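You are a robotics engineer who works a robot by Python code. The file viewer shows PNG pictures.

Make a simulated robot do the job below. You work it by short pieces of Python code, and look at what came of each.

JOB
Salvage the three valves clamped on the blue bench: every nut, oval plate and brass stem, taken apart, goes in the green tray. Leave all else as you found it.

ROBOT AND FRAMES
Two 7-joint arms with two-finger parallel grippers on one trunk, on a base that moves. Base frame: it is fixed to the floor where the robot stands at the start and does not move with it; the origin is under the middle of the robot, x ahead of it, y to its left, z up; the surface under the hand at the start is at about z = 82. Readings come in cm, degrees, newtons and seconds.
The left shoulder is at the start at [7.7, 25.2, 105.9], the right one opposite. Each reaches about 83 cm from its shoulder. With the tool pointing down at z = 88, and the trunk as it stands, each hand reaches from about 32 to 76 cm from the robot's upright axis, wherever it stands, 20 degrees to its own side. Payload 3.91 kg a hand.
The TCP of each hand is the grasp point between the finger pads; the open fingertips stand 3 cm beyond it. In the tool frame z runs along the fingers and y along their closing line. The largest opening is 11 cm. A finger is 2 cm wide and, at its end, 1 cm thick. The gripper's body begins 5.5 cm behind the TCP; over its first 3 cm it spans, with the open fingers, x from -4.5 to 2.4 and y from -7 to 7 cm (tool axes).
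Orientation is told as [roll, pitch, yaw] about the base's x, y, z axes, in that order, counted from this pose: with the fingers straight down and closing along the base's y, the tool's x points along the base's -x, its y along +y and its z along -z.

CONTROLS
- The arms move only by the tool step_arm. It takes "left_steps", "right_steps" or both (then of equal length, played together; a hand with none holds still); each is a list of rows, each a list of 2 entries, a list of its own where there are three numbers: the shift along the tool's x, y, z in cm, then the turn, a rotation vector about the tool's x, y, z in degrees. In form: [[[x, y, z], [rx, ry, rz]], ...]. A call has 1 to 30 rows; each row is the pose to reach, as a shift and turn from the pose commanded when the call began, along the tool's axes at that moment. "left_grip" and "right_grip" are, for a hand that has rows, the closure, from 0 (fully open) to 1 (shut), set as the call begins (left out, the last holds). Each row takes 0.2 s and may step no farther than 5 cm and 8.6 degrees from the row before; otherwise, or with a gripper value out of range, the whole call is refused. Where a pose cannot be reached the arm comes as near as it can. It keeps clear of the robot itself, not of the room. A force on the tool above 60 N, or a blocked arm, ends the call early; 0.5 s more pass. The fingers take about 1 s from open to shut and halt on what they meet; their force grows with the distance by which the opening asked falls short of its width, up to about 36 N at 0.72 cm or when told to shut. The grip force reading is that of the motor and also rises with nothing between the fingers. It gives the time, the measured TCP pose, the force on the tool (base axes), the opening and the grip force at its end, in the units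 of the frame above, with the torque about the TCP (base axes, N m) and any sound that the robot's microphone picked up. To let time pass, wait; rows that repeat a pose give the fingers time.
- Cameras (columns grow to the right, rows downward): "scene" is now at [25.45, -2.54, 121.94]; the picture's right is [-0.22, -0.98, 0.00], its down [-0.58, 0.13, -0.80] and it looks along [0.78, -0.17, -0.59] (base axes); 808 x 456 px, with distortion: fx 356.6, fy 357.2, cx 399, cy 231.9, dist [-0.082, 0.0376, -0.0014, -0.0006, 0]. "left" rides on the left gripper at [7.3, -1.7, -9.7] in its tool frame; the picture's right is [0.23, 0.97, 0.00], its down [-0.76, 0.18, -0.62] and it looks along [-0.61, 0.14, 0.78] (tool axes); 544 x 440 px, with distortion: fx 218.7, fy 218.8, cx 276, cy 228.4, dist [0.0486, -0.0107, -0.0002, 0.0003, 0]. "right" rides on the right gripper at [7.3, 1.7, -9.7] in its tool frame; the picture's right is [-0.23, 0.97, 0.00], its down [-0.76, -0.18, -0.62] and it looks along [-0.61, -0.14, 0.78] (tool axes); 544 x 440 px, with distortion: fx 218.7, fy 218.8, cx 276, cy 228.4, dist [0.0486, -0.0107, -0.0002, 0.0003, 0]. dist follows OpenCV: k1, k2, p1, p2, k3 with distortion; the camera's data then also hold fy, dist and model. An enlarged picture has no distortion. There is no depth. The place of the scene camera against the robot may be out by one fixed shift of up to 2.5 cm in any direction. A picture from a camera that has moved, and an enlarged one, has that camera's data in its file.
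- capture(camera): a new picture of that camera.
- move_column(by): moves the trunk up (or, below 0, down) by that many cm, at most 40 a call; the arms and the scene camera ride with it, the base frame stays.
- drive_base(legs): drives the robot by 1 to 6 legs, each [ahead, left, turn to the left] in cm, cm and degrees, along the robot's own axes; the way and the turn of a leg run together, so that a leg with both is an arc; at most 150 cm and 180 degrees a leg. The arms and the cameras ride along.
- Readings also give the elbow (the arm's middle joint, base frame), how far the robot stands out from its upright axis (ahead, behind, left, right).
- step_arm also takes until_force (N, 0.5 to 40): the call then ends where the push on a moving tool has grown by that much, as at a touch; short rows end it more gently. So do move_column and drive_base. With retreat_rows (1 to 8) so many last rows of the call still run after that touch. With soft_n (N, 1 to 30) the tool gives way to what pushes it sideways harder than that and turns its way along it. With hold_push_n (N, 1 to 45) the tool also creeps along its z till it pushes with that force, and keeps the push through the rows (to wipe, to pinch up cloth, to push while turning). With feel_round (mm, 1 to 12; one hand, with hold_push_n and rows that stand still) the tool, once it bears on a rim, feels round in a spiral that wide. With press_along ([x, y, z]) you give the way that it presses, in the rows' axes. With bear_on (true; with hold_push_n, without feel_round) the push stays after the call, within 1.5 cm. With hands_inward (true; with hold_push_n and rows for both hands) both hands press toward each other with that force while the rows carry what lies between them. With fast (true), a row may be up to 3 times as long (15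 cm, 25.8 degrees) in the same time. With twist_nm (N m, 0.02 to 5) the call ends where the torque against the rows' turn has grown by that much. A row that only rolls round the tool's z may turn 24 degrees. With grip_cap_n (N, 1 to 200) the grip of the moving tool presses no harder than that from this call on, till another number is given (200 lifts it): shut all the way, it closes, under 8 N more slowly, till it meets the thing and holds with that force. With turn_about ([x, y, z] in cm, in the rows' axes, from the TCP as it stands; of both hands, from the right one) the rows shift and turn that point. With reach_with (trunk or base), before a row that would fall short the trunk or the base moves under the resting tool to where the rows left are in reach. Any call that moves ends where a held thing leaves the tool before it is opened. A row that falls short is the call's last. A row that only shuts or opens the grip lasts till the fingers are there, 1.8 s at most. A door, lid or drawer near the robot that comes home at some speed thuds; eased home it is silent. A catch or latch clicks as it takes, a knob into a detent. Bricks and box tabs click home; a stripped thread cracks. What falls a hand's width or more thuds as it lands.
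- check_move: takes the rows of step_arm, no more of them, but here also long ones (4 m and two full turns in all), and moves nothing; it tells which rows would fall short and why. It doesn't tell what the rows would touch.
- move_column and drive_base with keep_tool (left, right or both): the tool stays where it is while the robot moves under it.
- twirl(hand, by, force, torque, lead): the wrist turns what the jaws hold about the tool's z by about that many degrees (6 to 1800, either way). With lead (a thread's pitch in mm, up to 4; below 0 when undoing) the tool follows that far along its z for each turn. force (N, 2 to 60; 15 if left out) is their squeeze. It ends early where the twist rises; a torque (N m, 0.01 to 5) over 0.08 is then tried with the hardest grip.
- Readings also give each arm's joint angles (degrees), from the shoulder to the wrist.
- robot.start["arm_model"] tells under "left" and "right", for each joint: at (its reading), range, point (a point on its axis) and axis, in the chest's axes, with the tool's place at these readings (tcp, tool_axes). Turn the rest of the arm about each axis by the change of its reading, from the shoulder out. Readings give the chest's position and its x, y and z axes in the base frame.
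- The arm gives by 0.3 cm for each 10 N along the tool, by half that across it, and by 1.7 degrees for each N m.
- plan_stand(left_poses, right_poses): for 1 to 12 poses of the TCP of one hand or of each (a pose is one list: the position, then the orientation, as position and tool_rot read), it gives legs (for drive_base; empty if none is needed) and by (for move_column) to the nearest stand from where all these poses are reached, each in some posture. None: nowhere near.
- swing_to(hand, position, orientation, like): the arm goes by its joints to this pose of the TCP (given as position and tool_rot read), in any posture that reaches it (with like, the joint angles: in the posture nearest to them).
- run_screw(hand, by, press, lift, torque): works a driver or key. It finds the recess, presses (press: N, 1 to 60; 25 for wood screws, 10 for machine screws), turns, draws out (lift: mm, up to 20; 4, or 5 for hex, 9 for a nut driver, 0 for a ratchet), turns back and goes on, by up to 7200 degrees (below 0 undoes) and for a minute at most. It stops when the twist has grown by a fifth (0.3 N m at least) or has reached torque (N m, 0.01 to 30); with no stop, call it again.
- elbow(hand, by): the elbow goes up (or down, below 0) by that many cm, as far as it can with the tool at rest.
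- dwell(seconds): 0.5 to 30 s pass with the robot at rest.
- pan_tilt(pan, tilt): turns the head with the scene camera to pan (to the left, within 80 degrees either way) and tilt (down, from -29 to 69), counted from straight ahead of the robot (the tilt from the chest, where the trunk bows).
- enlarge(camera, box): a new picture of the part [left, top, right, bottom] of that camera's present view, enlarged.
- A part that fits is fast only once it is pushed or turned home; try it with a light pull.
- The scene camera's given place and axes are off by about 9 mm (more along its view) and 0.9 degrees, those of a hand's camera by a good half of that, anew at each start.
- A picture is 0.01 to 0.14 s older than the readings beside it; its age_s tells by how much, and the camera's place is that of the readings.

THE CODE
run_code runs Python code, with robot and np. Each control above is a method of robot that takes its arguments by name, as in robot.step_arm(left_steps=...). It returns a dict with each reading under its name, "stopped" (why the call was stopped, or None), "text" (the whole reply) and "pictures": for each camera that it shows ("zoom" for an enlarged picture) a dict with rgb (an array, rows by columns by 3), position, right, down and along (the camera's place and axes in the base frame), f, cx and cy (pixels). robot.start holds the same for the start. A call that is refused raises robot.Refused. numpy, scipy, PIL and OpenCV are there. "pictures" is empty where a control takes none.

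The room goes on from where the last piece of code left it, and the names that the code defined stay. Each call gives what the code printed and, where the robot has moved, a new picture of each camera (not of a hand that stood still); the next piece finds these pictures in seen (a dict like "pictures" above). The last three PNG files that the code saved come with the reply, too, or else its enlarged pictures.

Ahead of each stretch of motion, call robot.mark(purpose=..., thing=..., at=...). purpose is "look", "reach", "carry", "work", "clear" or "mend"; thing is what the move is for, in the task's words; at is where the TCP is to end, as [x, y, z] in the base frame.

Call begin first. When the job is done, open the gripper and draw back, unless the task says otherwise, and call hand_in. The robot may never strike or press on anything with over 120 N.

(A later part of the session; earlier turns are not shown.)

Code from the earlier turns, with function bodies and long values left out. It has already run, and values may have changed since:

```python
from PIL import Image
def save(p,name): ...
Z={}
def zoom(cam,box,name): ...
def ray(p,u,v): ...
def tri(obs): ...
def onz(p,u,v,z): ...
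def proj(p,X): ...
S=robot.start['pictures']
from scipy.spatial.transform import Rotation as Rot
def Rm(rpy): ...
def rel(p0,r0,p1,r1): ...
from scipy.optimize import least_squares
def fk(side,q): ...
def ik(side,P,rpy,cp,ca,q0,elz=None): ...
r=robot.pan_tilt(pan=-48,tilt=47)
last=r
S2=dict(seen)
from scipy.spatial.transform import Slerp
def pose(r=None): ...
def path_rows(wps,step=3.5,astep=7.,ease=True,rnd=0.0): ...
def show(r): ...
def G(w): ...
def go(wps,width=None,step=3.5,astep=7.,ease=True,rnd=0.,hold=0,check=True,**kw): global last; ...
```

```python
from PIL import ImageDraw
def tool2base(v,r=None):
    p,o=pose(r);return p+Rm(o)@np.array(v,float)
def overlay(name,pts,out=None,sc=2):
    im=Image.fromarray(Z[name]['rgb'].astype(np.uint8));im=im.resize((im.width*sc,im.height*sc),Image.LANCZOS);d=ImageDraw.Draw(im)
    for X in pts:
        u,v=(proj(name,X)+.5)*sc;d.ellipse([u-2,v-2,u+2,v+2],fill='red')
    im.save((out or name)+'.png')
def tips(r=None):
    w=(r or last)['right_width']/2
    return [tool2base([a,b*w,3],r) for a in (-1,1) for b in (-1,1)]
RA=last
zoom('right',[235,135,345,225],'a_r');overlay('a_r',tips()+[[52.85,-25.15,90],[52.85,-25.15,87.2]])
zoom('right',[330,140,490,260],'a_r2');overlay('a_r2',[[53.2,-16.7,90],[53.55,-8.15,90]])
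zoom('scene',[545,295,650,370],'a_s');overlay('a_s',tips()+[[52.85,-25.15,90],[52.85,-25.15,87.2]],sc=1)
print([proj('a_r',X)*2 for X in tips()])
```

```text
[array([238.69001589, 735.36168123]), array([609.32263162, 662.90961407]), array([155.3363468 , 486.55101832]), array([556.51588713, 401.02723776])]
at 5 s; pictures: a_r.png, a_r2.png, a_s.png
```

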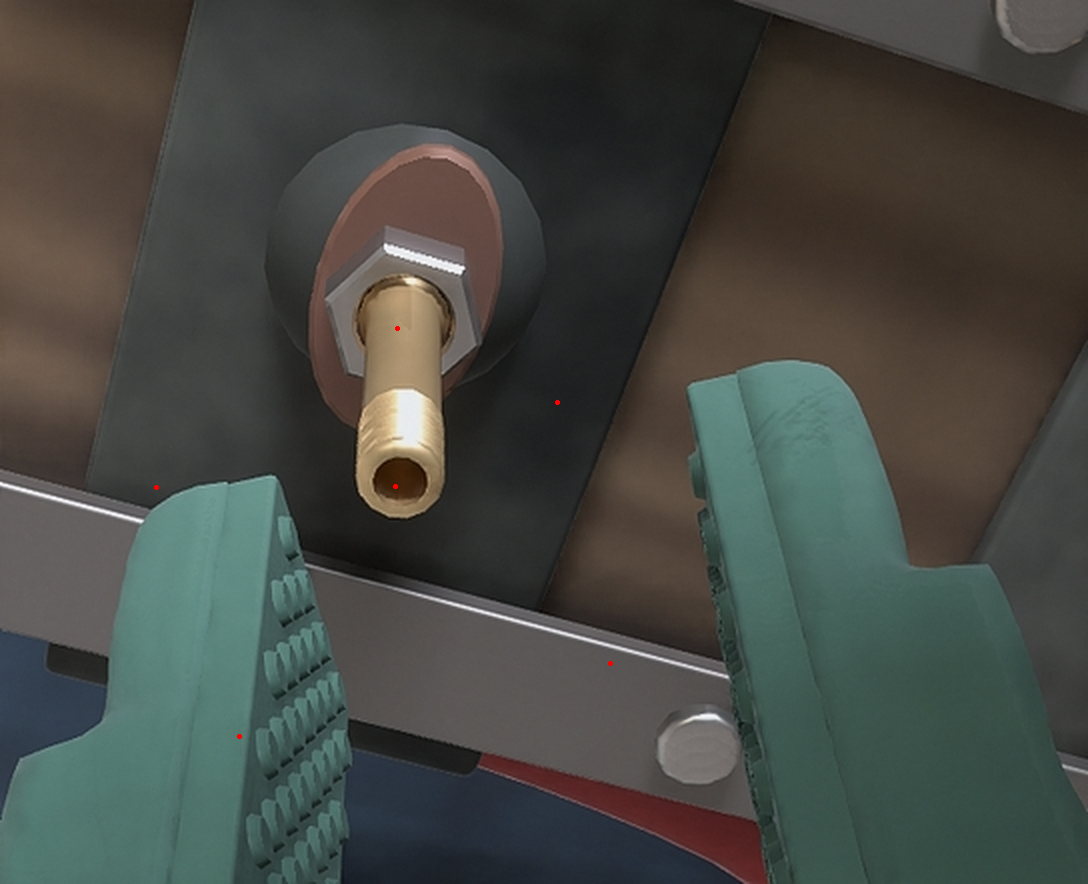

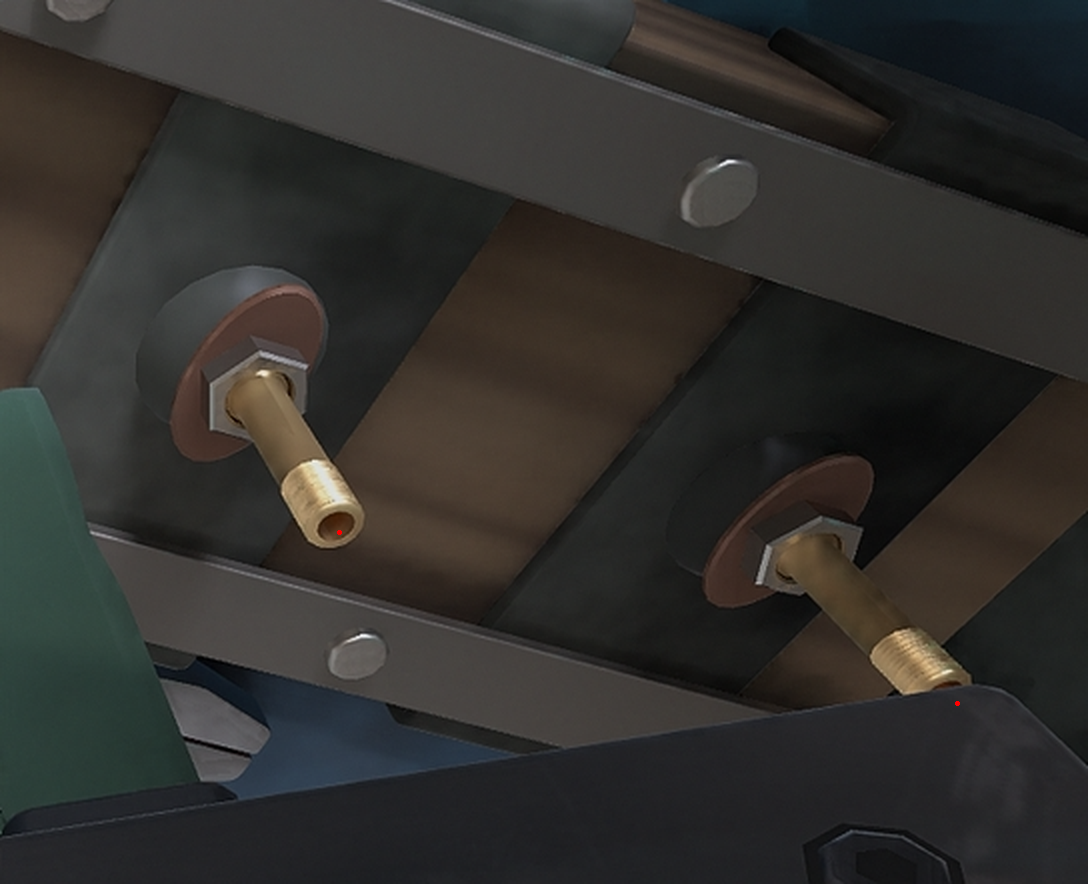

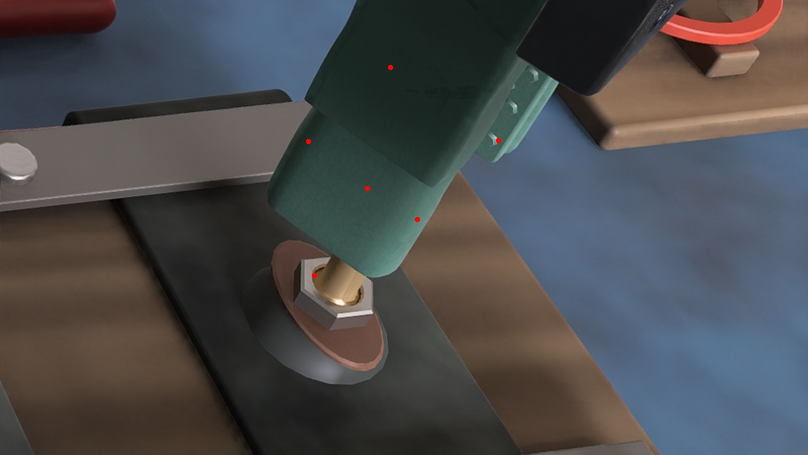

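```python
h=lambda n,u,v:(n,u/2-.5,v/2-.5)
OBS={
'top1':[('s1',392,117),('r12',486,218),('t_all',79,191),('t_r',498,38),('t_l',364,280)],
'top2':[('s2',370,101),('r12',188,268),('r23',490,213),('l23',370,324),('t_all',401,156),('t_r',277,18),('t_l',64,132),h('a_r2',337,525)],
'top3':[('s3',421,92),('l23',114,269),('t_all',709,121),h('a_r',400,479)],
'nut1':[('s1',396,254),('r12',412,190),('t_all',74,253),('t_l',410,260),h('a_r2',809,555)],
'nut2':[('s2',354,215),('r23',434,178),('l23',408,286),('t_all',380,217),('t_l',138,123),h('a_r2',258,397)],
'nut3':[('s3',379,237),('r23',137,231),('l23',170,233),('t_all',672,183),h('a_r',404,320),('a_s',337,286)],
'N1':[('sall',111,311),('t_l',537,210)],
'N2':[('sall',313,281),('r12',300,88),('t_all',267,386),('t_l',299,80),h('a_r2',720,193)],
'N3':[('sall',521,248),('r23',293,66),('l23',283,162),('r12',19,143),('t_all',587,345)],
'N4':[('sall',702,220),('r23',13,119),('l23',46,107)],
'F1':[('sall',94,160),('r12',459,274),('t_r',462,163),('t_l',501,388)],
'F2':[('sall',270,137),('r12',227,313),('r23',533,264),('t_all',188,130),('t_r',303,149),('t_l',290,288)],
'F3':[('sall',453,113),('l23',320,329),('t_all',462,100),('t_r',123,133),('t_l',19,158),h('a_r2',358,656),('a_s',14,160)],
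'F4':[('sall',612,92),('r23',14,350),('l23',112,285),('t_all',703,74),h('a_r',697,748)],
'pivot':[('t_all',187,65),('t_l',294,347),('t_r',212,247),('stray',352,397)],
}
Z['R0']=S['right'];Z['L0']=S['left']
CAM={n:'scene' for n in ['s1','s2','s3','sall','stray','t_all','a_s','sheet']}
CAM.update({n:'right' for n in ['r12','r23','t_r','a_r','a_r2','R0']});CAM.update({n:'left' for n in ['l23','t_l','L0']})
def hp(r,side='right'): return (np.array(r[side+'_position']),Rm(r[side+'_tool_rot']),r[side+'_width'])
FO=[(h('a_r',276,475),hp(RA),1,-1),(h('a_r',688,384),hp(RA),1,1),(('R0',205,197),hp(robot.start),1,-1),(('R0',372,160),hp(robot.start),1,1),(('a_s',493,162),hp(RA),1,-1),
    (('L0',194,164),hp(robot.start,'left'),1,-1),(('L0',356,199),hp(robot.start,'left'),1,1),(('sheet',621,323),hp(robot.start),-1,-1),(('sheet',692,356),hp(robot.start),1,-1)]
def corr(p,e):
    C=np.array([p['right'],p['down'],p['along']]).T;C2=C@Rot.from_rotvec(e[3:],degrees=True).as_matrix()
    q=dict(p);q['position']=p['position']+C@e[:3];q['right'],q['down'],q['along']=C2.T;return q
def BA(verbose=True):
    global E,PT,TIP
    names=list(OBS);X0=np.array([tri(OBS[n])[0] for n in names])
    def res(x,lab=None):
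        E={c:x[6*i:6*i+6] for i,c in enumerate(['scene','right','left'])};tp=x[18:21];X=x[21:].reshape(-1,3);out=[]
        P={n:corr(Z[n],E[CAM[n]]) for n in CAM}
        def one(o,Xi,l):
            p=P[o[0]];d=np.linalg.norm(Xi-p['position']);e=(proj(p,Xi)-o[1:]);s=np.hypot(1.2,0.035*p['f']/d);out.extend(e/s)
            if lab is not None: lab.append((l,o[0],(e*d/p['f']).round(2)))
        for n,Xi in zip(names,X):
            for o in OBS[n]: one(o,Xi,n)
        for o,(p,R,w),a,b in FO: one(o,p+R@[a*tp[0],b*(w/2+tp[1]),tp[2]],'tip')
        for c in E: out.extend(E[c]/(.8 if c=='scene' else .5))
        out.extend((tp-[1,0,3])/[.1,.1,.1])
        return np.array(out)
    s=least_squares(res,np.r_[np.zeros(18),1,0,3,X0.ravel()],loss='soft_l1');x=s.x
    E={c:x[6*i:6*i+6] for i,c in enumerate(['scene','right','left'])};TIP=x[18:21];PT=dict(zip(names,x[21:].reshape(-1,3)))
    sd=np.sqrt(np.diag(np.linalg.inv(s.jac.T@s.jac)))[21:].reshape(-1,3)
    print({c:E[c].round(2).tolist() for c in E},TIP.round(2),s.cost)
    for n,d in zip(names,sd): print(n,PT[n].round(2),d.round(2))
    lab=[];res(x,lab);print([l for l in lab if abs(l[2]).max()>.1])
BA()
```

```text
{'scene': [1.4, 0.3, 1.93, 0.5, -0.01, 0.22], 'right': [-0.72, 0.08, -0.14, -0.28, -0.37, 0.33], 'left': [-0.05, 0.28, -0.73, -0.29, -0.28, 0.1]} [0.97 0.04 2.99] 434.58620296586366
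top1 [53.88 -9.02 90.22] [0.06 0.04 0.13]
top2 [ 53.44 -17.51  90.22] [0.05 0.04 0.12]
top3 [ 52.99 -25.91  90.3 ] [0.05 0.04 0.12]
nut1 [53.89 -9.03 87.31] [0.06 0.05 0.13]
nut2 [ 53.45 -17.5   87.38] [0.05 0.04 0.13]
nut3 [ 53.   -25.91  87.45] [0.04 0.04 0.12]
N1 [50.23 -5.31 86.71] [0.11 0.07 0.22]
N2 [ 49.9  -13.09  86.62] [0.05 0.05 0.13]
N3 [ 49.48 -21.53  86.7 ] [0.05 0.04 0.13]
N4 [ 49.07 -29.24  86.74] [0.05 0.05 0.13]
F1 [57.85 -5.66 86.67] [0.06 0.05 0.14]
F2 [ 57.46 -13.41  86.68] [0.06 0.05 0.13]
F3 [ 56.9  -21.72  86.93] [0.07 0.08 0.15]
F4 [ 56.35 -29.16  87.25] [0.19 0.26 0.33]
pivot [ 62.1  -15.23  83.38] [0.09 0.06 0.16]
[('top1', 't_r', array([0.02, 0.2 ])), ('N2', 'r12', array([-0.11, -0.04])), ('F1', 't_r', array([0.02, 0.21])), ('F2', 't_r', array([-0.04,  0.17])), ('F3', 't_r', array([ 0.26, -0.04])), ('F3', 'a_r2', array([-7.11, -1.74])), ('F4', 'sall', array([-0.11, -0.08])), ('F4', 'r23', array([ 0.6 , -0.07])), ('F4', 'l23', array([0.03, 0.18])), ('F4', 'a_r', array([-6.85, -1.68])), ('pivot', 't_r', array([0.07, 0.13])), ('tip', 'R0', array([-0.14, -0.08])), ('tip', 'R0', array([ 0.08, -0.2 ])), ('tip', 'L0', array([0.03, 0.13])), ('tip', 'L0', array([-0.12,  0.  ]))]
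at 5 s; pictures: none, as the robot has not moved
```

```python
OBS['F3']=[o for o in OBS['F3'] if o[0]!='a_r2']+[h('a_r',697,748)]
OBS['F4']=[o for o in OBS['F4'] if o[0]!='a_r']
OBS['F2'].append(h('a_r2',358,656))
BA()
def C(n): return corr(Z[n],E[CAM[n]])
def model_pts(c,yaw=-2.8,zn=87.3,zb=86.85,zp=86.85,zr=86.1):
    Rz=Rot.from_euler('z',yaw,degrees=True).as_matrix();c=np.array([c[0],c[1],0]);o=[]
    for k in range(6):
        a=np.radians(30+60*k)
        for z in (zn,zb): o.append(c+Rz@[.72*np.cos(a),.72*np.sin(a),z])
    for a in np.linspace(0,2*np.pi,24,endpoint=False):
        o.append(c+Rz@[1.4*np.cos(a),.8*np.sin(a),zp]);o.append(c+Rz@[1.3*np.cos(a),1.3*np.sin(a),zr])
    return o
def overlay2(name,pts,sc=2,cam=None):
    if cam: CAM[name]=cam
    im=Image.fromarray(Z[name]['rgb'].astype(np.uint8));im=im.resize((im.width*sc,im.height*sc),Image.LANCZOS);d=ImageDraw.Draw(im);p=C(name)
    for X in pts:
        u,v=(proj(p,X)+.5)*sc;d.ellipse([u-2,v-2,u+2,v+2],fill='red')
    im.save(name+'_o.png')
n3=PT['nut3']
overlay2('s3',model_pts(n3,zn=n3[2],zb=n3[2]-.5,zp=n3[2]-.55,zr=n3[2]-1.2))
overlay2('a_r',model_pts(n3,zn=n3[2],zb=n3[2]-.5,zp=n3[2]-.55,zr=n3[2]-1.2))
n1=PT['nut1'];n2=PT['nut2']
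overlay2('a_r2',model_pts(n1,zn=n1[2],zb=n1[2]-.5,zp=n1[2]-.55,zr=n1[2]-1.2)+model_pts(n2,zn=n2[2],zb=n2[2]-.5,zp=n2[2]-.55,zr=n2[2]-1.2))
```

```text
{'scene': [1.32, 0.23, 2.0, 0.33, 0.13, 0.21], 'right': [-0.69, 0.05, -0.19, -0.43, -0.46, 0.17], 'left': [-0.09, 0.27, -0.68, -0.27, -0.27, 0.15]} [0.96 0.04 3.  ] 33.54136502171712
top1 [53.89 -9.04 90.15] [0.05 0.04 0.13]
top2 [ 53.45 -17.52  90.16] [0.05 0.04 0.12]
top3 [ 52.99 -25.92  90.26] [0.05 0.04 0.12]
nut1 [53.88 -9.04 87.27] [0.05 0.04 0.13]
nut2 [ 53.46 -17.51  87.33] [0.05 0.04 0.12]
nut3 [ 53.01 -25.94  87.39] [0.04 0.04 0.12]
N1 [50.24 -5.33 86.65] [0.1  0.07 0.22]
N2 [ 49.9  -13.1   86.58] [0.05 0.04 0.13]
N3 [ 49.5  -21.56  86.63] [0.05 0.04 0.12]
N4 [ 49.1  -29.29  86.66] [0.06 0.05 0.13]
F1 [57.86 -5.69 86.59] [0.06 0.05 0.13]
F2 [ 57.47 -13.44  86.6 ] [0.05 0.04 0.13]
F3 [ 57.02 -21.89  86.65] [0.05 0.04 0.12]
F4 [ 56.66 -29.63  86.64] [0.06 0.05 0.13]
pivot [ 62.13 -15.27  83.26] [0.08 0.06 0.16]
[('top1', 't_r', array([0.05, 0.23])), ('N3', 'l23', array([-0.04,  0.11])), ('F1', 't_r', array([0.04, 0.21])), ('F2', 't_r', array([-0.03,  0.15])), ('tip', 'R0', array([-0.12, -0.11])), ('tip', 'R0', array([ 0.07, -0.19])), ('tip', 'L0', array([0.05, 0.13]))]
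at 5 s; pictures: s3_o.png, a_r_o.png, a_r2_o.png
```

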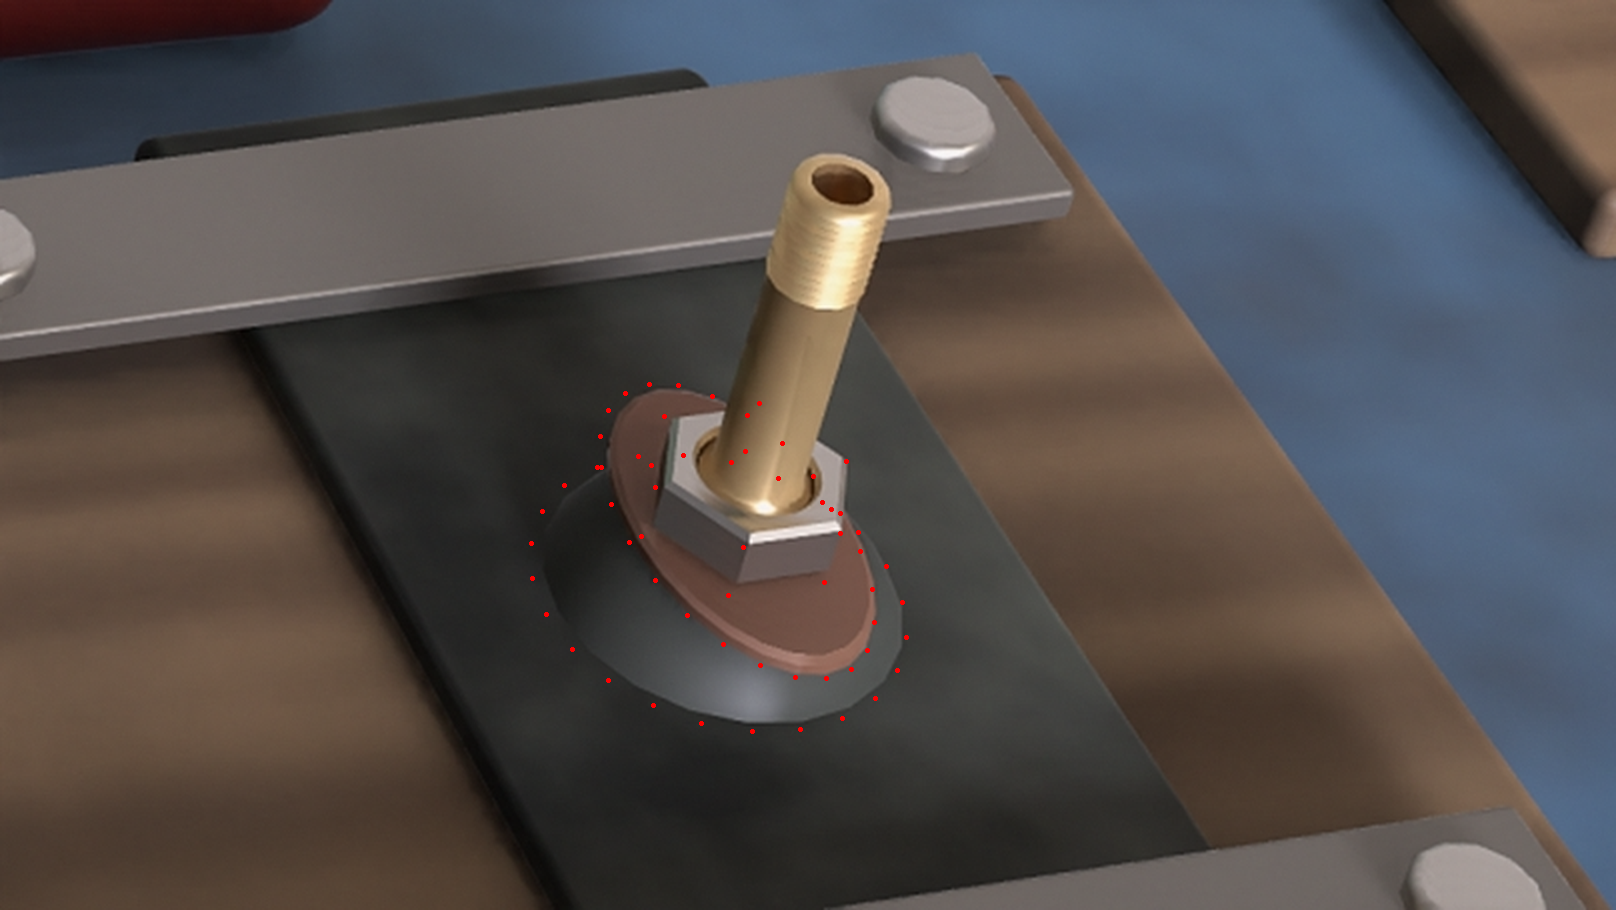

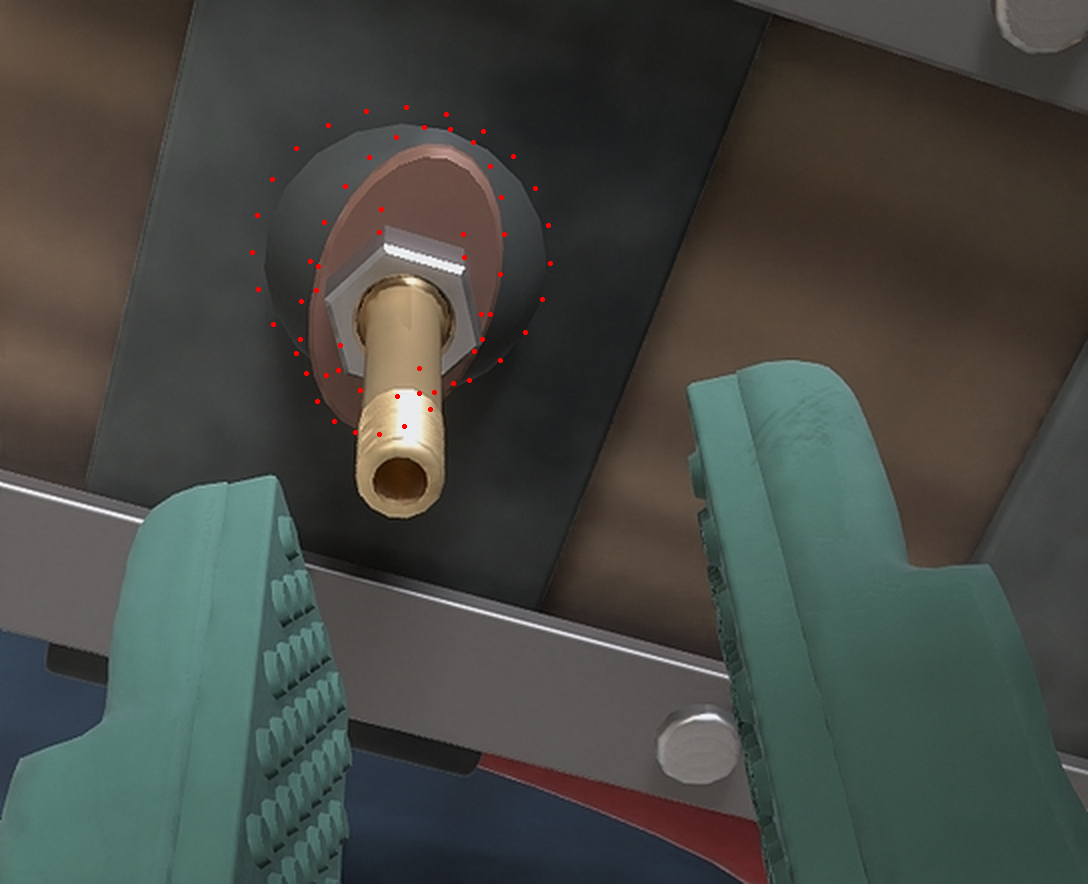

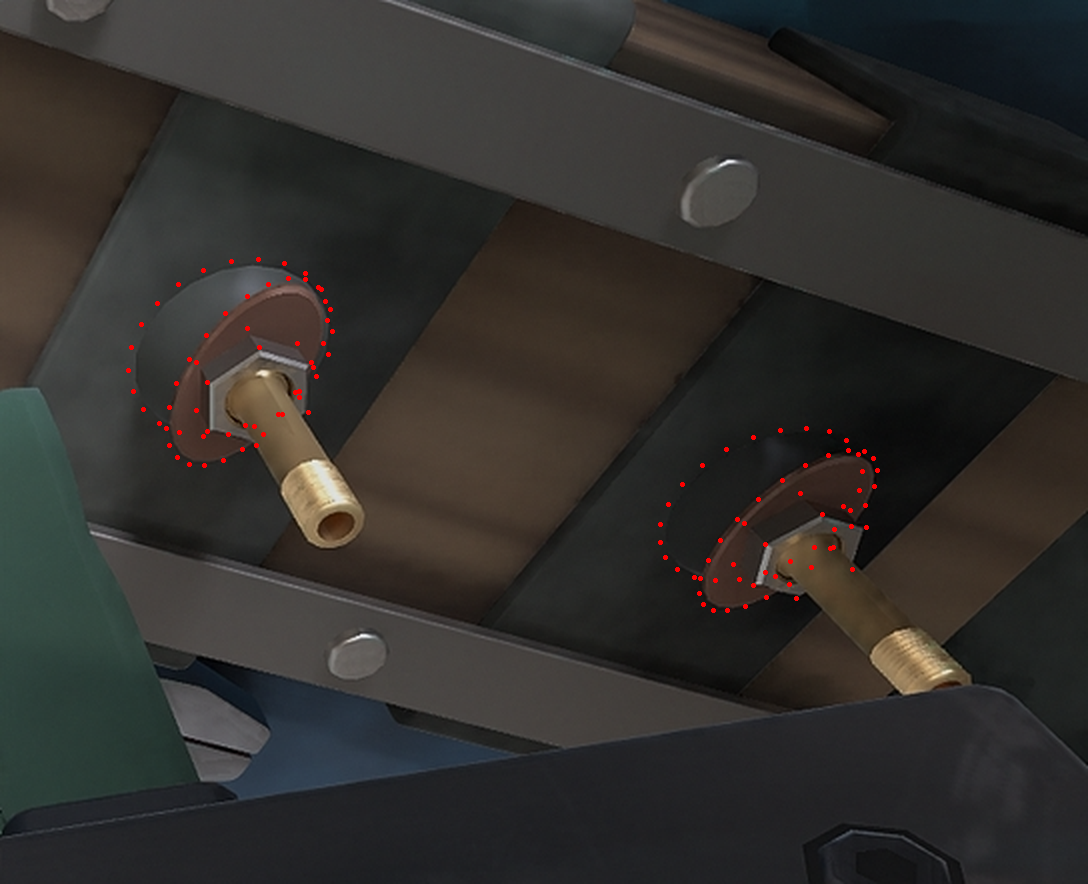

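```python
V={3:np.array([53.05,-25.9]),2:np.array([53.48,-17.5]),1:np.array([53.9,-9.05])}
robot.mark(purpose='reach',thing='nut of the right valve',at=[53.05,-25.9,90.0])
go([[*V[3],93.6,0,0,27.2],[*V[3],90.9,0,0,27.2]],width=1.6,step=1.0)
go([[*V[3],89.7,0,0,27.2]],step=.12,ease=False,until_force=3)
def look(tag,pts=(),sbox=None):
    zoom('right',[240,150,330,230],tag+'_r');CAM[tag+'_r']='right'
    p=robot.capture(camera='scene')['pictures']['scene'];u,v=proj(corr(p,E['scene']),tool2base([0,0,3]))
    zoom('scene',[int(u-55),int(v-31),int(u+55),int(v+31)],tag+'_s');CAM[tag+'_s']='scene'
look('b')
```

```text
{'time_s': 6.2, 'position': [53.18, -25.84, 91.02], 'tool_rot': [0.3, -0.4, 27.2], 'contact_force': [0.7, -0.1, 0.5], 'wrist_torque': [-0.02, 0.01, -0.01], 'width': 1.64, 'grasp_force': 0.1, 'joint angles': [9.1, 112.7, 23.9, 136.4, 103.7, -74.0, 41.4]} STOP: None {"right joints allow a turn about the tool's z of": [150.0, -210.0]}
{'time_s': 8.9, 'position': [53.07, -25.89, 90.08], 'tool_rot': [0.0, 0.1, 27.1], 'contact_force': [0.4, 0.2, 0.0], 'wrist_torque': [0.01, -0.05, -0.01], 'width': 1.64, 'grasp_force': 0.0, 'joint angles': [7.6, 112.9, 23.3, 136.6, 102.4, -72.9, 41.8]} STOP: stopped in row 11 (right hand): the force on the tool changed by as much as was asked; the commanded pose now lies on the row's line, as far along as the tool got {"right joints allow a turn about the tool's z of": [140.0, -210.0], 'stopped in row 11 (right hand)': "the force on the tool changed by as much as was asked; the commanded pose now lies on the row's line, as far along as the tool got"}
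at 9 s; pictures: scene, right, b_r.png, b_s.png
```

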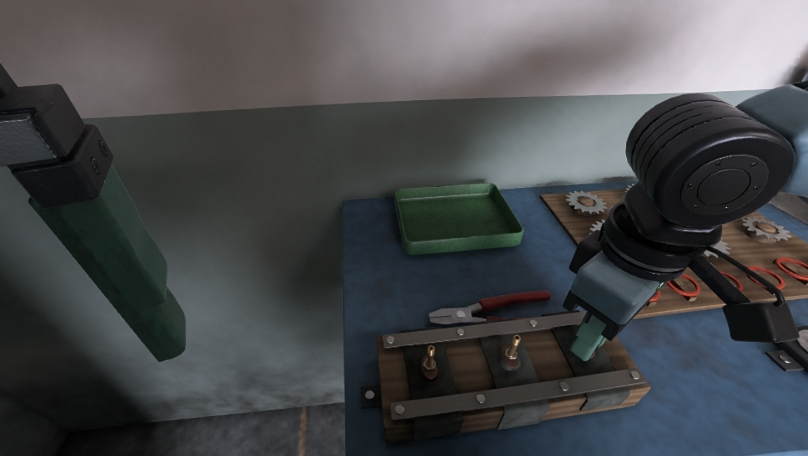

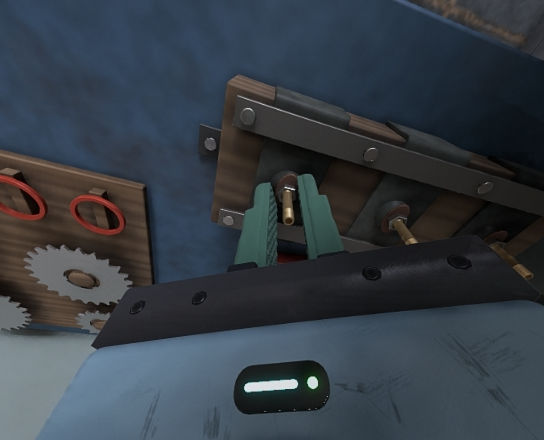

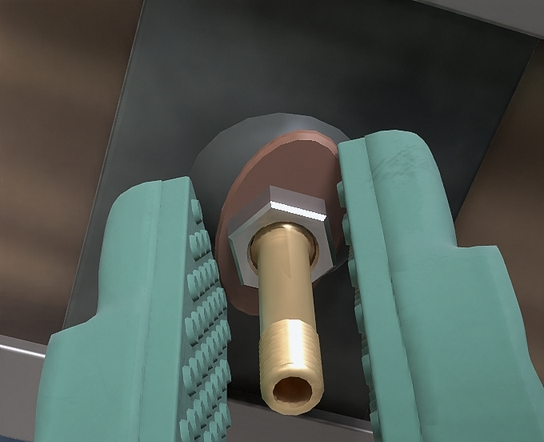

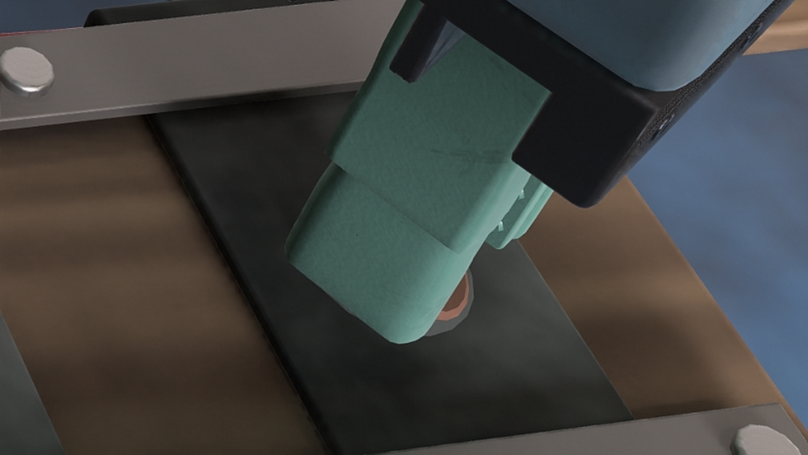

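```python
print(onz(C('b_r'),283,241,87.39),onz(C('b_r'),293,391,90.26))
robot.mark(purpose='work',thing='nut of the right valve',at=[53.05,-25.9,90.2])
last=robot.twirl(hand='right',by=-360,force=25,torque=0.8,lead=-1.0);print(last['text'])
look('c')
```

```text
[ 52.74 -26.04  87.39] [ 52.78 -26.02  90.26]
time_s: 21.3
left_position: [43.88, 10.86, 110.6]
left_tool_rot: [-0.1, 0.0, 14.8]
left_contact_force: [0.8, -0.4, -0.6]
left_mean force: [-0.51, 0.47, 0.21]
left_wrist_torque: [0.02, 0.0, 0.0]
left_width: 11.0
left_grasp_force: 0.0
left_joint angles: [136.7, 16.3, -61.2, 108.5, -64.4, 115.2, -78.4]
left_elbow: [39.81, 37.86, 115.54]
right_position: [53.12, -25.86, 90.24]
right_tool_rot: [-0.3, -0.3, -152.6]
right_contact_force: [-0.4, -0.3, 0.3]
right_mean force: [-0.25, 0.29, -1.36]
right_wrist_torque: [-0.01, 0.0, 0.01]
right_width: 1.95
right_grasp_force: 0.1
right_joint angles: [4.5, 110.6, 28.0, 136.3, 102.1, -76.0, -138.1]
right_elbow: [39.92, -53.03, 115.95]
trunk travel left (down, up): [-32.1, 19.3]
robot x, y, heading: [9.94, -3.28, 14.8]
stands out: [46.0, 31.2, 38.8, 63.6]
chest position: [15.85, -1.68, 106.82]
chest axes: [[0.816, 0.2151, -0.5366], [-0.2549, 0.967, 0.0], [0.5188, 0.1368, 0.8439]]
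head pan, tilt: [-24.3, 39.9]
fingers rolled: -360.0
strokes: 3
at 21 s; pictures: scene, right, c_r.png, c_s.png
```

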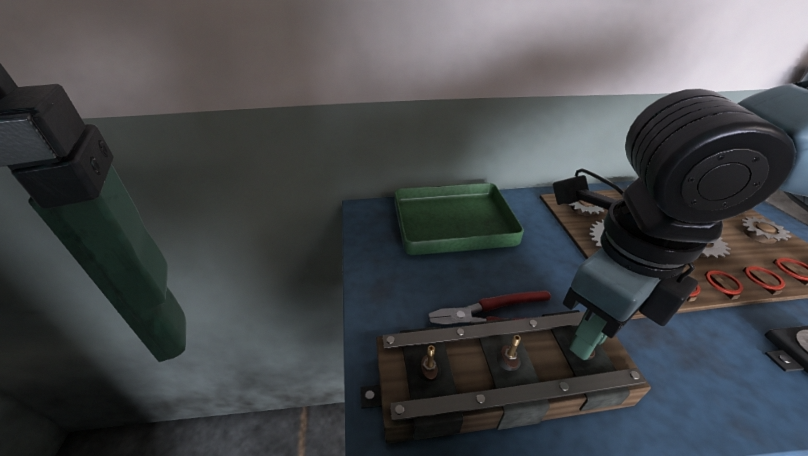

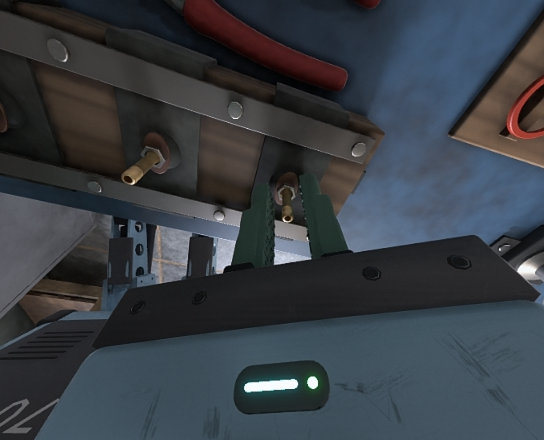

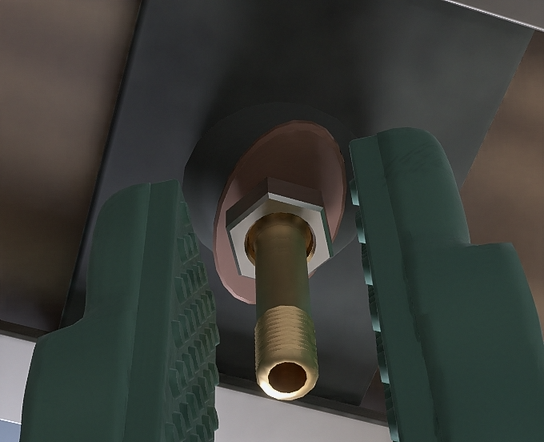

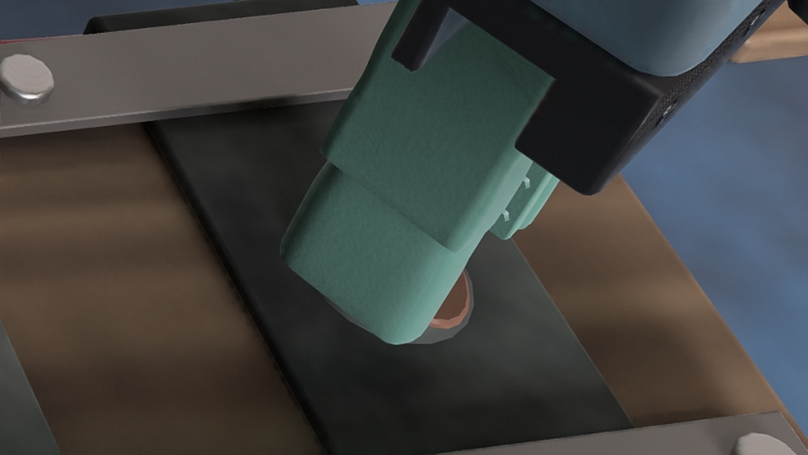

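```python
print('top',tri([(C('b_r'),293,391),(C('c_r'),287,379)]))
OBS['top3']+=[('b_r',293,391),('c_r',287,379)];OBS['nut3']+=[('b_r',283,245)]
RC=last
FO+=[(('c_r',178,180),hp(RC),1,-1),(('c_r',349,140),hp(RC),1,1)]
zoom('right',[30,20,250,230],'c_r2');CAM['c_r2']='right'
zoom('right',[200,80,400,240],'c_r3');CAM['c_r3']='right'
BA()
def zon(name,u,v,xy):
    o,d=ray(C(name),u,v);t=(np.array(xy)-o[:2])@d[:2]/(d[:2]@d[:2]);return (o+t*d).round(2)
print(zon('b_r',283,245,PT['top3'][:2]),zon('b_r',293,391,PT['top3'][:2]),zon('c_r',280,237,PT['top3'][:2]),zon('c_r',287,379,PT['top3'][:2]))
```

```text
top (array([ 53.12, -25.82,  89.76]), [0.09, 0.09])
{'scene': [1.25, 0.17, 1.93, 0.36, 0.12, 0.31], 'right': [-0.61, 0.26, -0.24, -0.19, -0.43, 0.08], 'left': [-0.09, 0.32, -0.69, -0.26, -0.2, 0.11]} [0.94 0.03 2.98] 65.52548553673574
top1 [53.88 -8.94 90.27] [0.06 0.04 0.14]
top2 [ 53.46 -17.42  90.26] [0.05 0.04 0.13]
top3 [ 53.04 -25.86  90.25] [0.05 0.03 0.12]
nut1 [53.88 -8.94 87.38] [0.05 0.04 0.14]
nut2 [ 53.47 -17.41  87.42] [0.05 0.04 0.13]
nut3 [ 53.02 -25.86  87.43] [0.05 0.03 0.12]
N1 [50.21 -5.23 86.82] [0.1  0.07 0.23]
N2 [ 49.91 -13.    86.69] [0.05 0.04 0.14]
N3 [ 49.5  -21.46  86.7 ] [0.05 0.04 0.13]
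N4 [ 49.13 -29.2   86.71] [0.06 0.05 0.13]
F1 [57.84 -5.6  86.7 ] [0.06 0.05 0.14]
F2 [ 57.47 -13.34  86.69] [0.05 0.04 0.13]
F3 [ 57.04 -21.79  86.72] [0.05 0.04 0.13]
F4 [ 56.68 -29.54  86.7 ] [0.06 0.05 0.13]
pivot [ 62.13 -15.17  83.36] [0.09 0.06 0.16]
[('top1', 't_r', array([0.03, 0.26])), ('top3', 'c_r', array([0.03, 0.2 ])), ('nut3', 'a_r', array([-0.04, -0.11])), ('nut3', 'b_r', array([0.02, 0.11])), ('F1', 't_r', array([0.03, 0.22])), ('F2', 't_r', array([-0.03,  0.19])), ('F3', 't_r', array([0.05, 0.12])), ('pivot', 't_r', array([0.06, 0.13])), ('tip', 'a_r', array([-0.06, -0.12])), ('tip', 'a_r', array([-0.11, -0.1 ])), ('tip', 'R0', array([-0.18, -0.25])), ('tip', 'R0', array([-0.06, -0.3 ])), ('tip', 'L0', array([0.03, 0.11])), ('tip', 'c_r', array([0.07, 0.18])), ('tip', 'c_r', array([0.02, 0.22]))]
[ 53.04 -25.86  87.19] [ 53.04 -25.85  90.14] [ 53.04 -25.84  86.95] [ 53.03 -25.83  89.91]
at 21 s; pictures: c_r2.png, c_r3.png
```

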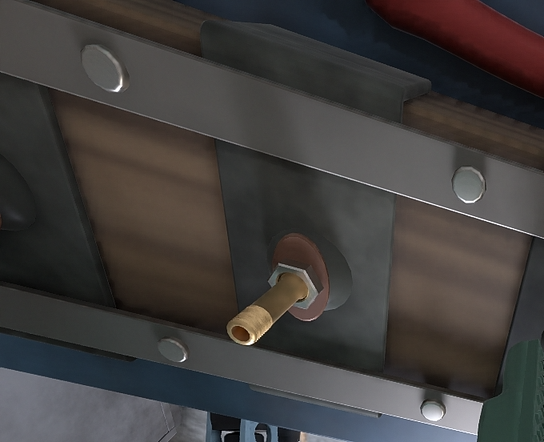

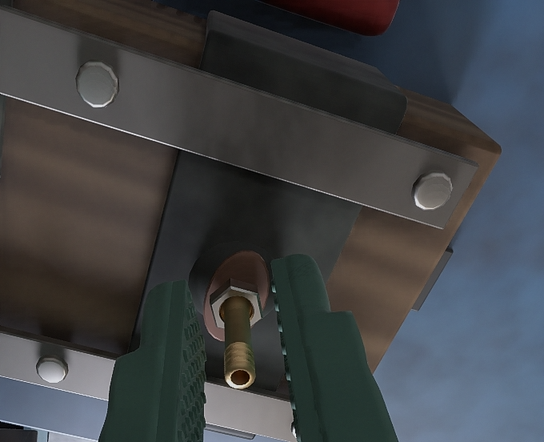

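```python
for n,u,v in [('F2',103,68),('F3',468,185),('top2',240,333),('nut2',292,286),('N2',172,351),('N3',432,411)]: OBS[n].append(('c_r2',u,v))
for n,u,v in [('F4',434,191)]: OBS[n].append(('c_r3',u,v))
def BA(tipsd=(.3,.1,.3),psd=.06):
    global E,PT,TIP
    names=list(OBS);X0=np.array([tri(OBS[n])[0] for n in names])
    key={n:tuple(np.round(Z[n]['position']*2)) for n in CAM};used={o[0] for n in OBS for o in OBS[n]}|{f[0][0] for f in FO}
    ks=sorted({key[n] for n in used});N=21+3*len(names)
    def res(x,lab=None):
        E={c:x[6*i:6*i+6] for i,c in enumerate(['scene','right','left'])};tp=x[18:21];X=x[21:N].reshape(-1,3);D=x[N:].reshape(-1,3);out=[]
        P={n:corr(Z[n],E[CAM[n]]) for n in used}
        def one(o,Xi,l):
            p=P[o[0]];d=np.linalg.norm(Xi-p['position']);e=(proj(p,Xi+D[ks.index(key[o[0]])])-o[1:]);s=np.hypot(1.2,0.025*p['f']/d);out.extend(e/s)
            if lab is not None: lab.append((l,o[0],(e*d/p['f']).round(2)))
        for n,Xi in zip(names,X):
            for o in OBS[n]: one(o,Xi,n)
        for o,(p,R,w),a,b in FO: one(o,p+R@[a*tp[0],b*(w/2+tp[1]),tp[2]],'tip')
        for c in E: out.extend(E[c]/([1.5,1.5,1.5,.8,.8,.8] if c=='scene' else .5))
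        out.extend((tp-[1,0,3])/tipsd);out.extend(D.ravel()/psd)
        return np.array(out)
    s=least_squares(res,np.r_[np.zeros(18),1,0,3,X0.ravel(),np.zeros(3*len(ks))],loss='soft_l1');x=s.x
    E={c:x[6*i:6*i+6] for i,c in enumerate(['scene','right','left'])};TIP=x[18:21];PT=dict(zip(names,x[21:N].reshape(-1,3)))
    sd=np.sqrt(np.diag(np.linalg.inv(s.jac.T@s.jac)))[21:N].reshape(-1,3)
    print({c:E[c].round(2).tolist() for c in E},TIP.round(2),s.cost)
    for n,d in zip(names,sd): print(n,PT[n].round(2),d.round(2))
    lab=[];res(x,lab);print([l for l in lab if abs(l[2]).max()>.1]);print(x[N:].reshape(-1,3).round(2))
BA()
print(zon('b_r',283,245,PT['top3'][:2]),zon('b_r',293,391,PT['top3'][:2]),zon('c_r',280,237,PT['top3'][:2]),zon('c_r',287,379,PT['top3'][:2]))
a=Image.fromarray(Z['b_r']['rgb'].astype(np.uint8)).crop((183,111,403,431)).resize((660,960),Image.LANCZOS)
b=Image.fromarray((np.clip(Z['c_r']['rgb']/255.,0,1)**.65*255).astype(np.uint8)).crop((177,99,397,419)).resize((660,960),Image.LANCZOS)
im=Image.new('RGB',(1320,960));im.paste(a,(0,0));im.paste(b,(660,0));im.save('cmp.png')
```

```text
{'scene': [1.02, 0.46, 2.08, 0.54, 0.4, 0.22], 'right': [-0.62, 0.16, -0.29, -0.45, -0.57, 0.23], 'left': [-0.07, 0.24, -0.44, -0.14, -0.27, 0.06]} [0.94 0.06 3.16] 24.950510395790175
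top1 [53.88 -8.9  90.08] [0.05 0.04 0.28]
top2 [ 53.47 -17.4   90.06] [0.03 0.03 0.28]
top3 [ 53.05 -25.88  90.08] [0.02 0.02 0.28]
nut1 [53.87 -8.92 87.21] [0.05 0.04 0.28]
nut2 [ 53.46 -17.4   87.23] [0.03 0.03 0.28]
nut3 [ 53.04 -25.89  87.23] [0.03 0.03 0.28]
N1 [50.17 -5.2  86.68] [0.1  0.06 0.32]
N2 [ 49.88 -12.97  86.52] [0.04 0.03 0.28]
N3 [ 49.48 -21.45  86.52] [0.03 0.03 0.28]
N4 [ 49.1  -29.22  86.5 ] [0.05 0.04 0.28]
F1 [57.87 -5.57 86.52] [0.06 0.05 0.28]
F2 [ 57.49 -13.34  86.5 ] [0.04 0.04 0.28]
F3 [ 57.07 -21.82  86.5 ] [0.03 0.03 0.28]
F4 [ 56.7  -29.59  86.49] [0.03 0.03 0.28]
pivot [ 62.19 -15.2   83.13] [0.06 0.05 0.29]
[('tip', 'R0', array([-0.03, -0.13]))]
[[ 0.01 -0.03  0.02]
 [-0.02  0.02 -0.02]
 [-0.02  0.03 -0.01]
 [ 0.02 -0.01  0.02]
 [ 0.19  0.01  0.05]
 [ 0.12  0.06  0.03]
 [-0.03 -0.01 -0.01]
 [-0.03 -0.   -0.01]
 [ 0.11  0.12 -0.07]]
[ 53.05 -25.89  87.1 ] [ 53.05 -25.89  90.06] [ 53.02 -25.81  86.86] [ 53.02 -25.8   89.83]
at 21 s; pictures: cmp.png
```

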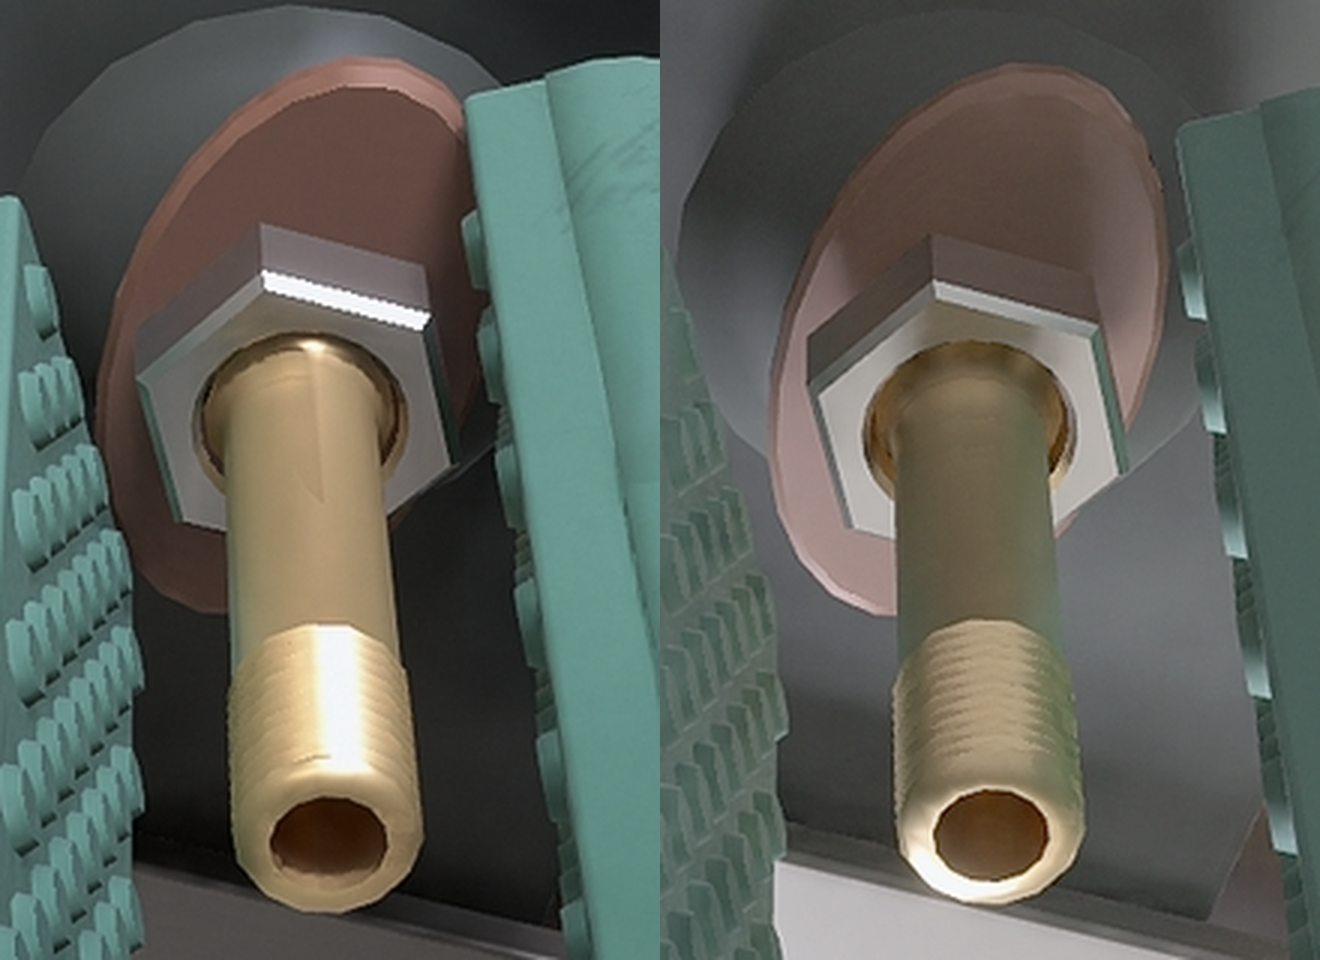

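```python
V={3:np.array([53.05,-25.88]),2:np.array([53.47,-17.41]),1:np.array([53.88,-8.92])}
robot.mark(purpose='work',thing='nut of the right valve',at=[53.05,-25.9,90.6])
last=robot.twirl(hand='right',by=-1440,force=20,torque=0.8,lead=-1.0);show(last)
look('d')
```

```text
{'time_s': 79.2, 'position': [53.15, -26.04, 91.08], 'tool_rot': [-0.7, -1.4, -152.4], 'contact_force': [0.5, 0.2, -0.2], 'wrist_torque': [0.0, 0.0, -0.01], 'width': 1.13, 'grasp_force': 21.2, 'joint angles': [6.6, 111.9, 27.0, 135.2, 105.2, -76.3, -139.8]} STOP: it has come off its thread and is still held {'fingers rolled': -1440.0, 'strokes': 9}
at 79 s; pictures: scene, right, d_r.png, d_s.png
```

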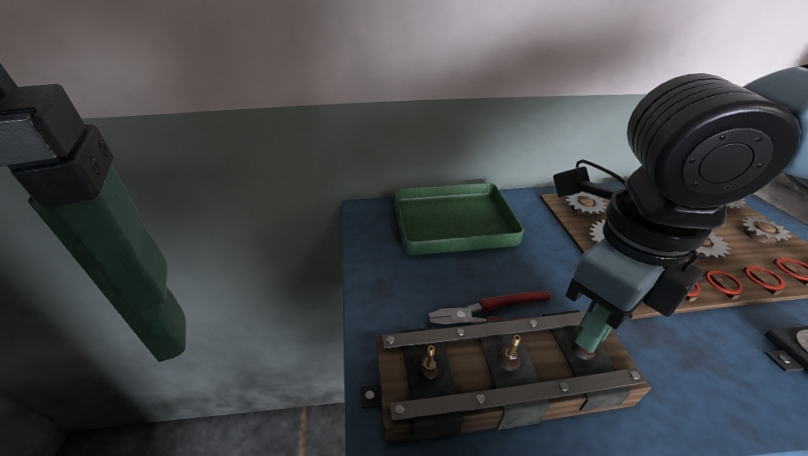

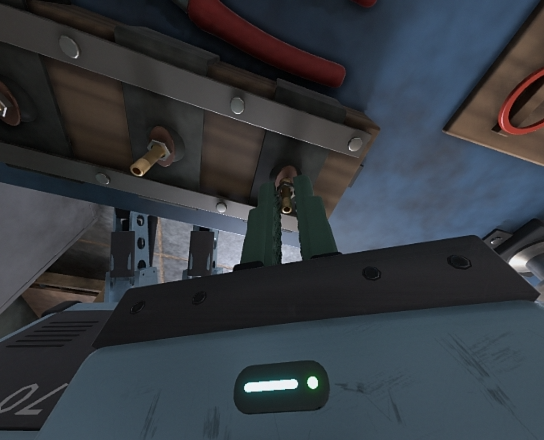

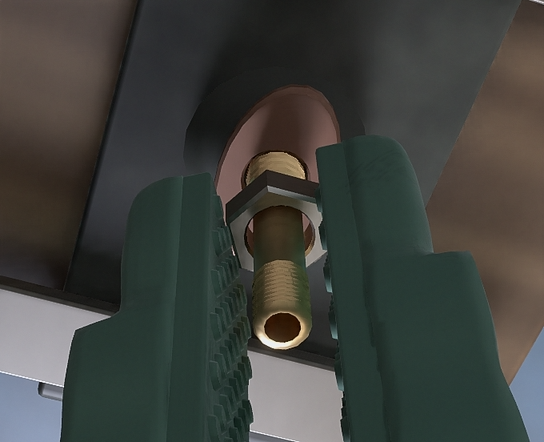

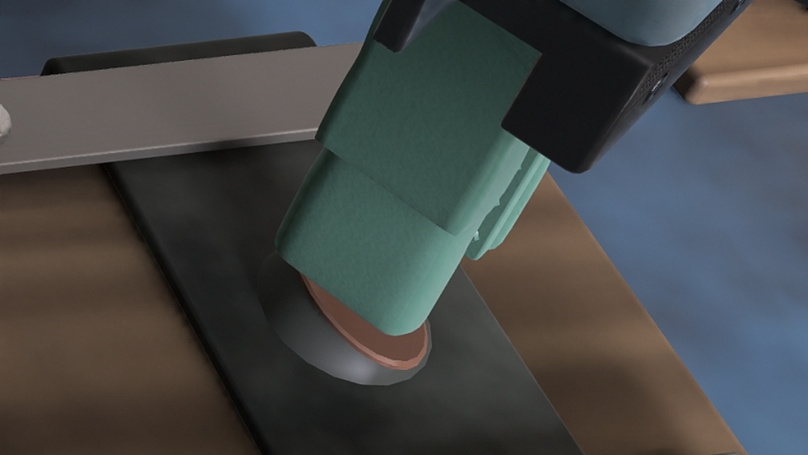

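```python
Z['R1']=S2['right'];CAM['R1']='right';Z['S1']=S2['scene'];CAM['S1']='scene'
print(tri([(C('R1'),266,182),(C('stray'),543,173)]),tri([(C('R1'),372,187),(C('stray'),199,209)]),tri([(C('R1'),352,254),(C('stray'),170,70)]),tri([(C('R1'),264,249),(C('stray'),462,45)]))
print([onz(C('stray'),u,v,82.3) for u,v in [(200,247),(536,213),(187,100),(455,78)]])
p,o=pose()
robot.mark(purpose='carry',thing='nut of the right valve',at=[79.5,-26,85.6])
go([[p[0],p[1],94.3,*o]],step=.4,ease=False,until_force=8)
for P in [[79.5,-26,85.5],[79.5,-14,85.5],[83.5,-26,85.5],[83.5,-16,85.5]]:
    rows=path_rows([[56,-26,96,0,0,195],[68,-26,96,0,0,140],[P[0],P[1],92,0,0,87],[*P,0,0,87]],rnd=1)
    print(len(rows),robot.check_move(right_steps=rows)['text'])
look('e')
```

```text
(array([ 73.25, -28.98,  85.3 ]), [0.42, 0.42]) (array([ 74.29, -11.06,  84.85]), [0.62, 0.62]) (array([ 89.27, -11.37,  85.13]), [0.09, 0.09]) (array([ 88.79, -29.85,  84.76]), [0.05, 0.05])
[array([ 75.25, -10.72,  82.3 ]), array([ 74.16, -28.97,  82.3 ]), array([ 90.15, -12.47,  82.3 ]), array([ 89.05, -29.67,  82.3 ])]
{'time_s': 81.4, 'position': [53.24, -25.9, 94.49], 'tool_rot': [-0.7, -1.3, -152.5], 'contact_force': [0.0, 0.9, -0.3], 'wrist_torque': [0.0, -0.02, 0.01], 'width': 1.09, 'grasp_force': 36.2, 'joint angles': [10.6, 112.3, 29.1, 133.8, 110.4, -80.4, -141.2]} STOP: None {"right joints allow a turn about the tool's z of": [330.0, -30.0]}
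22 every row is in reach
22 every row is in reach
22 every row is in reach
22 right hand would fall short: row 19, 20, 21, 22 (row 19: joint 2 at its end (1 is at the shoulder); short by 0.5 cm and 2.0 degrees; another posture of the arm reaches the last pose; with reach_with the robot looks for a place from which the rows are in reach)
at 81 s; pictures: scene, right, e_r.png, e_s.png
```

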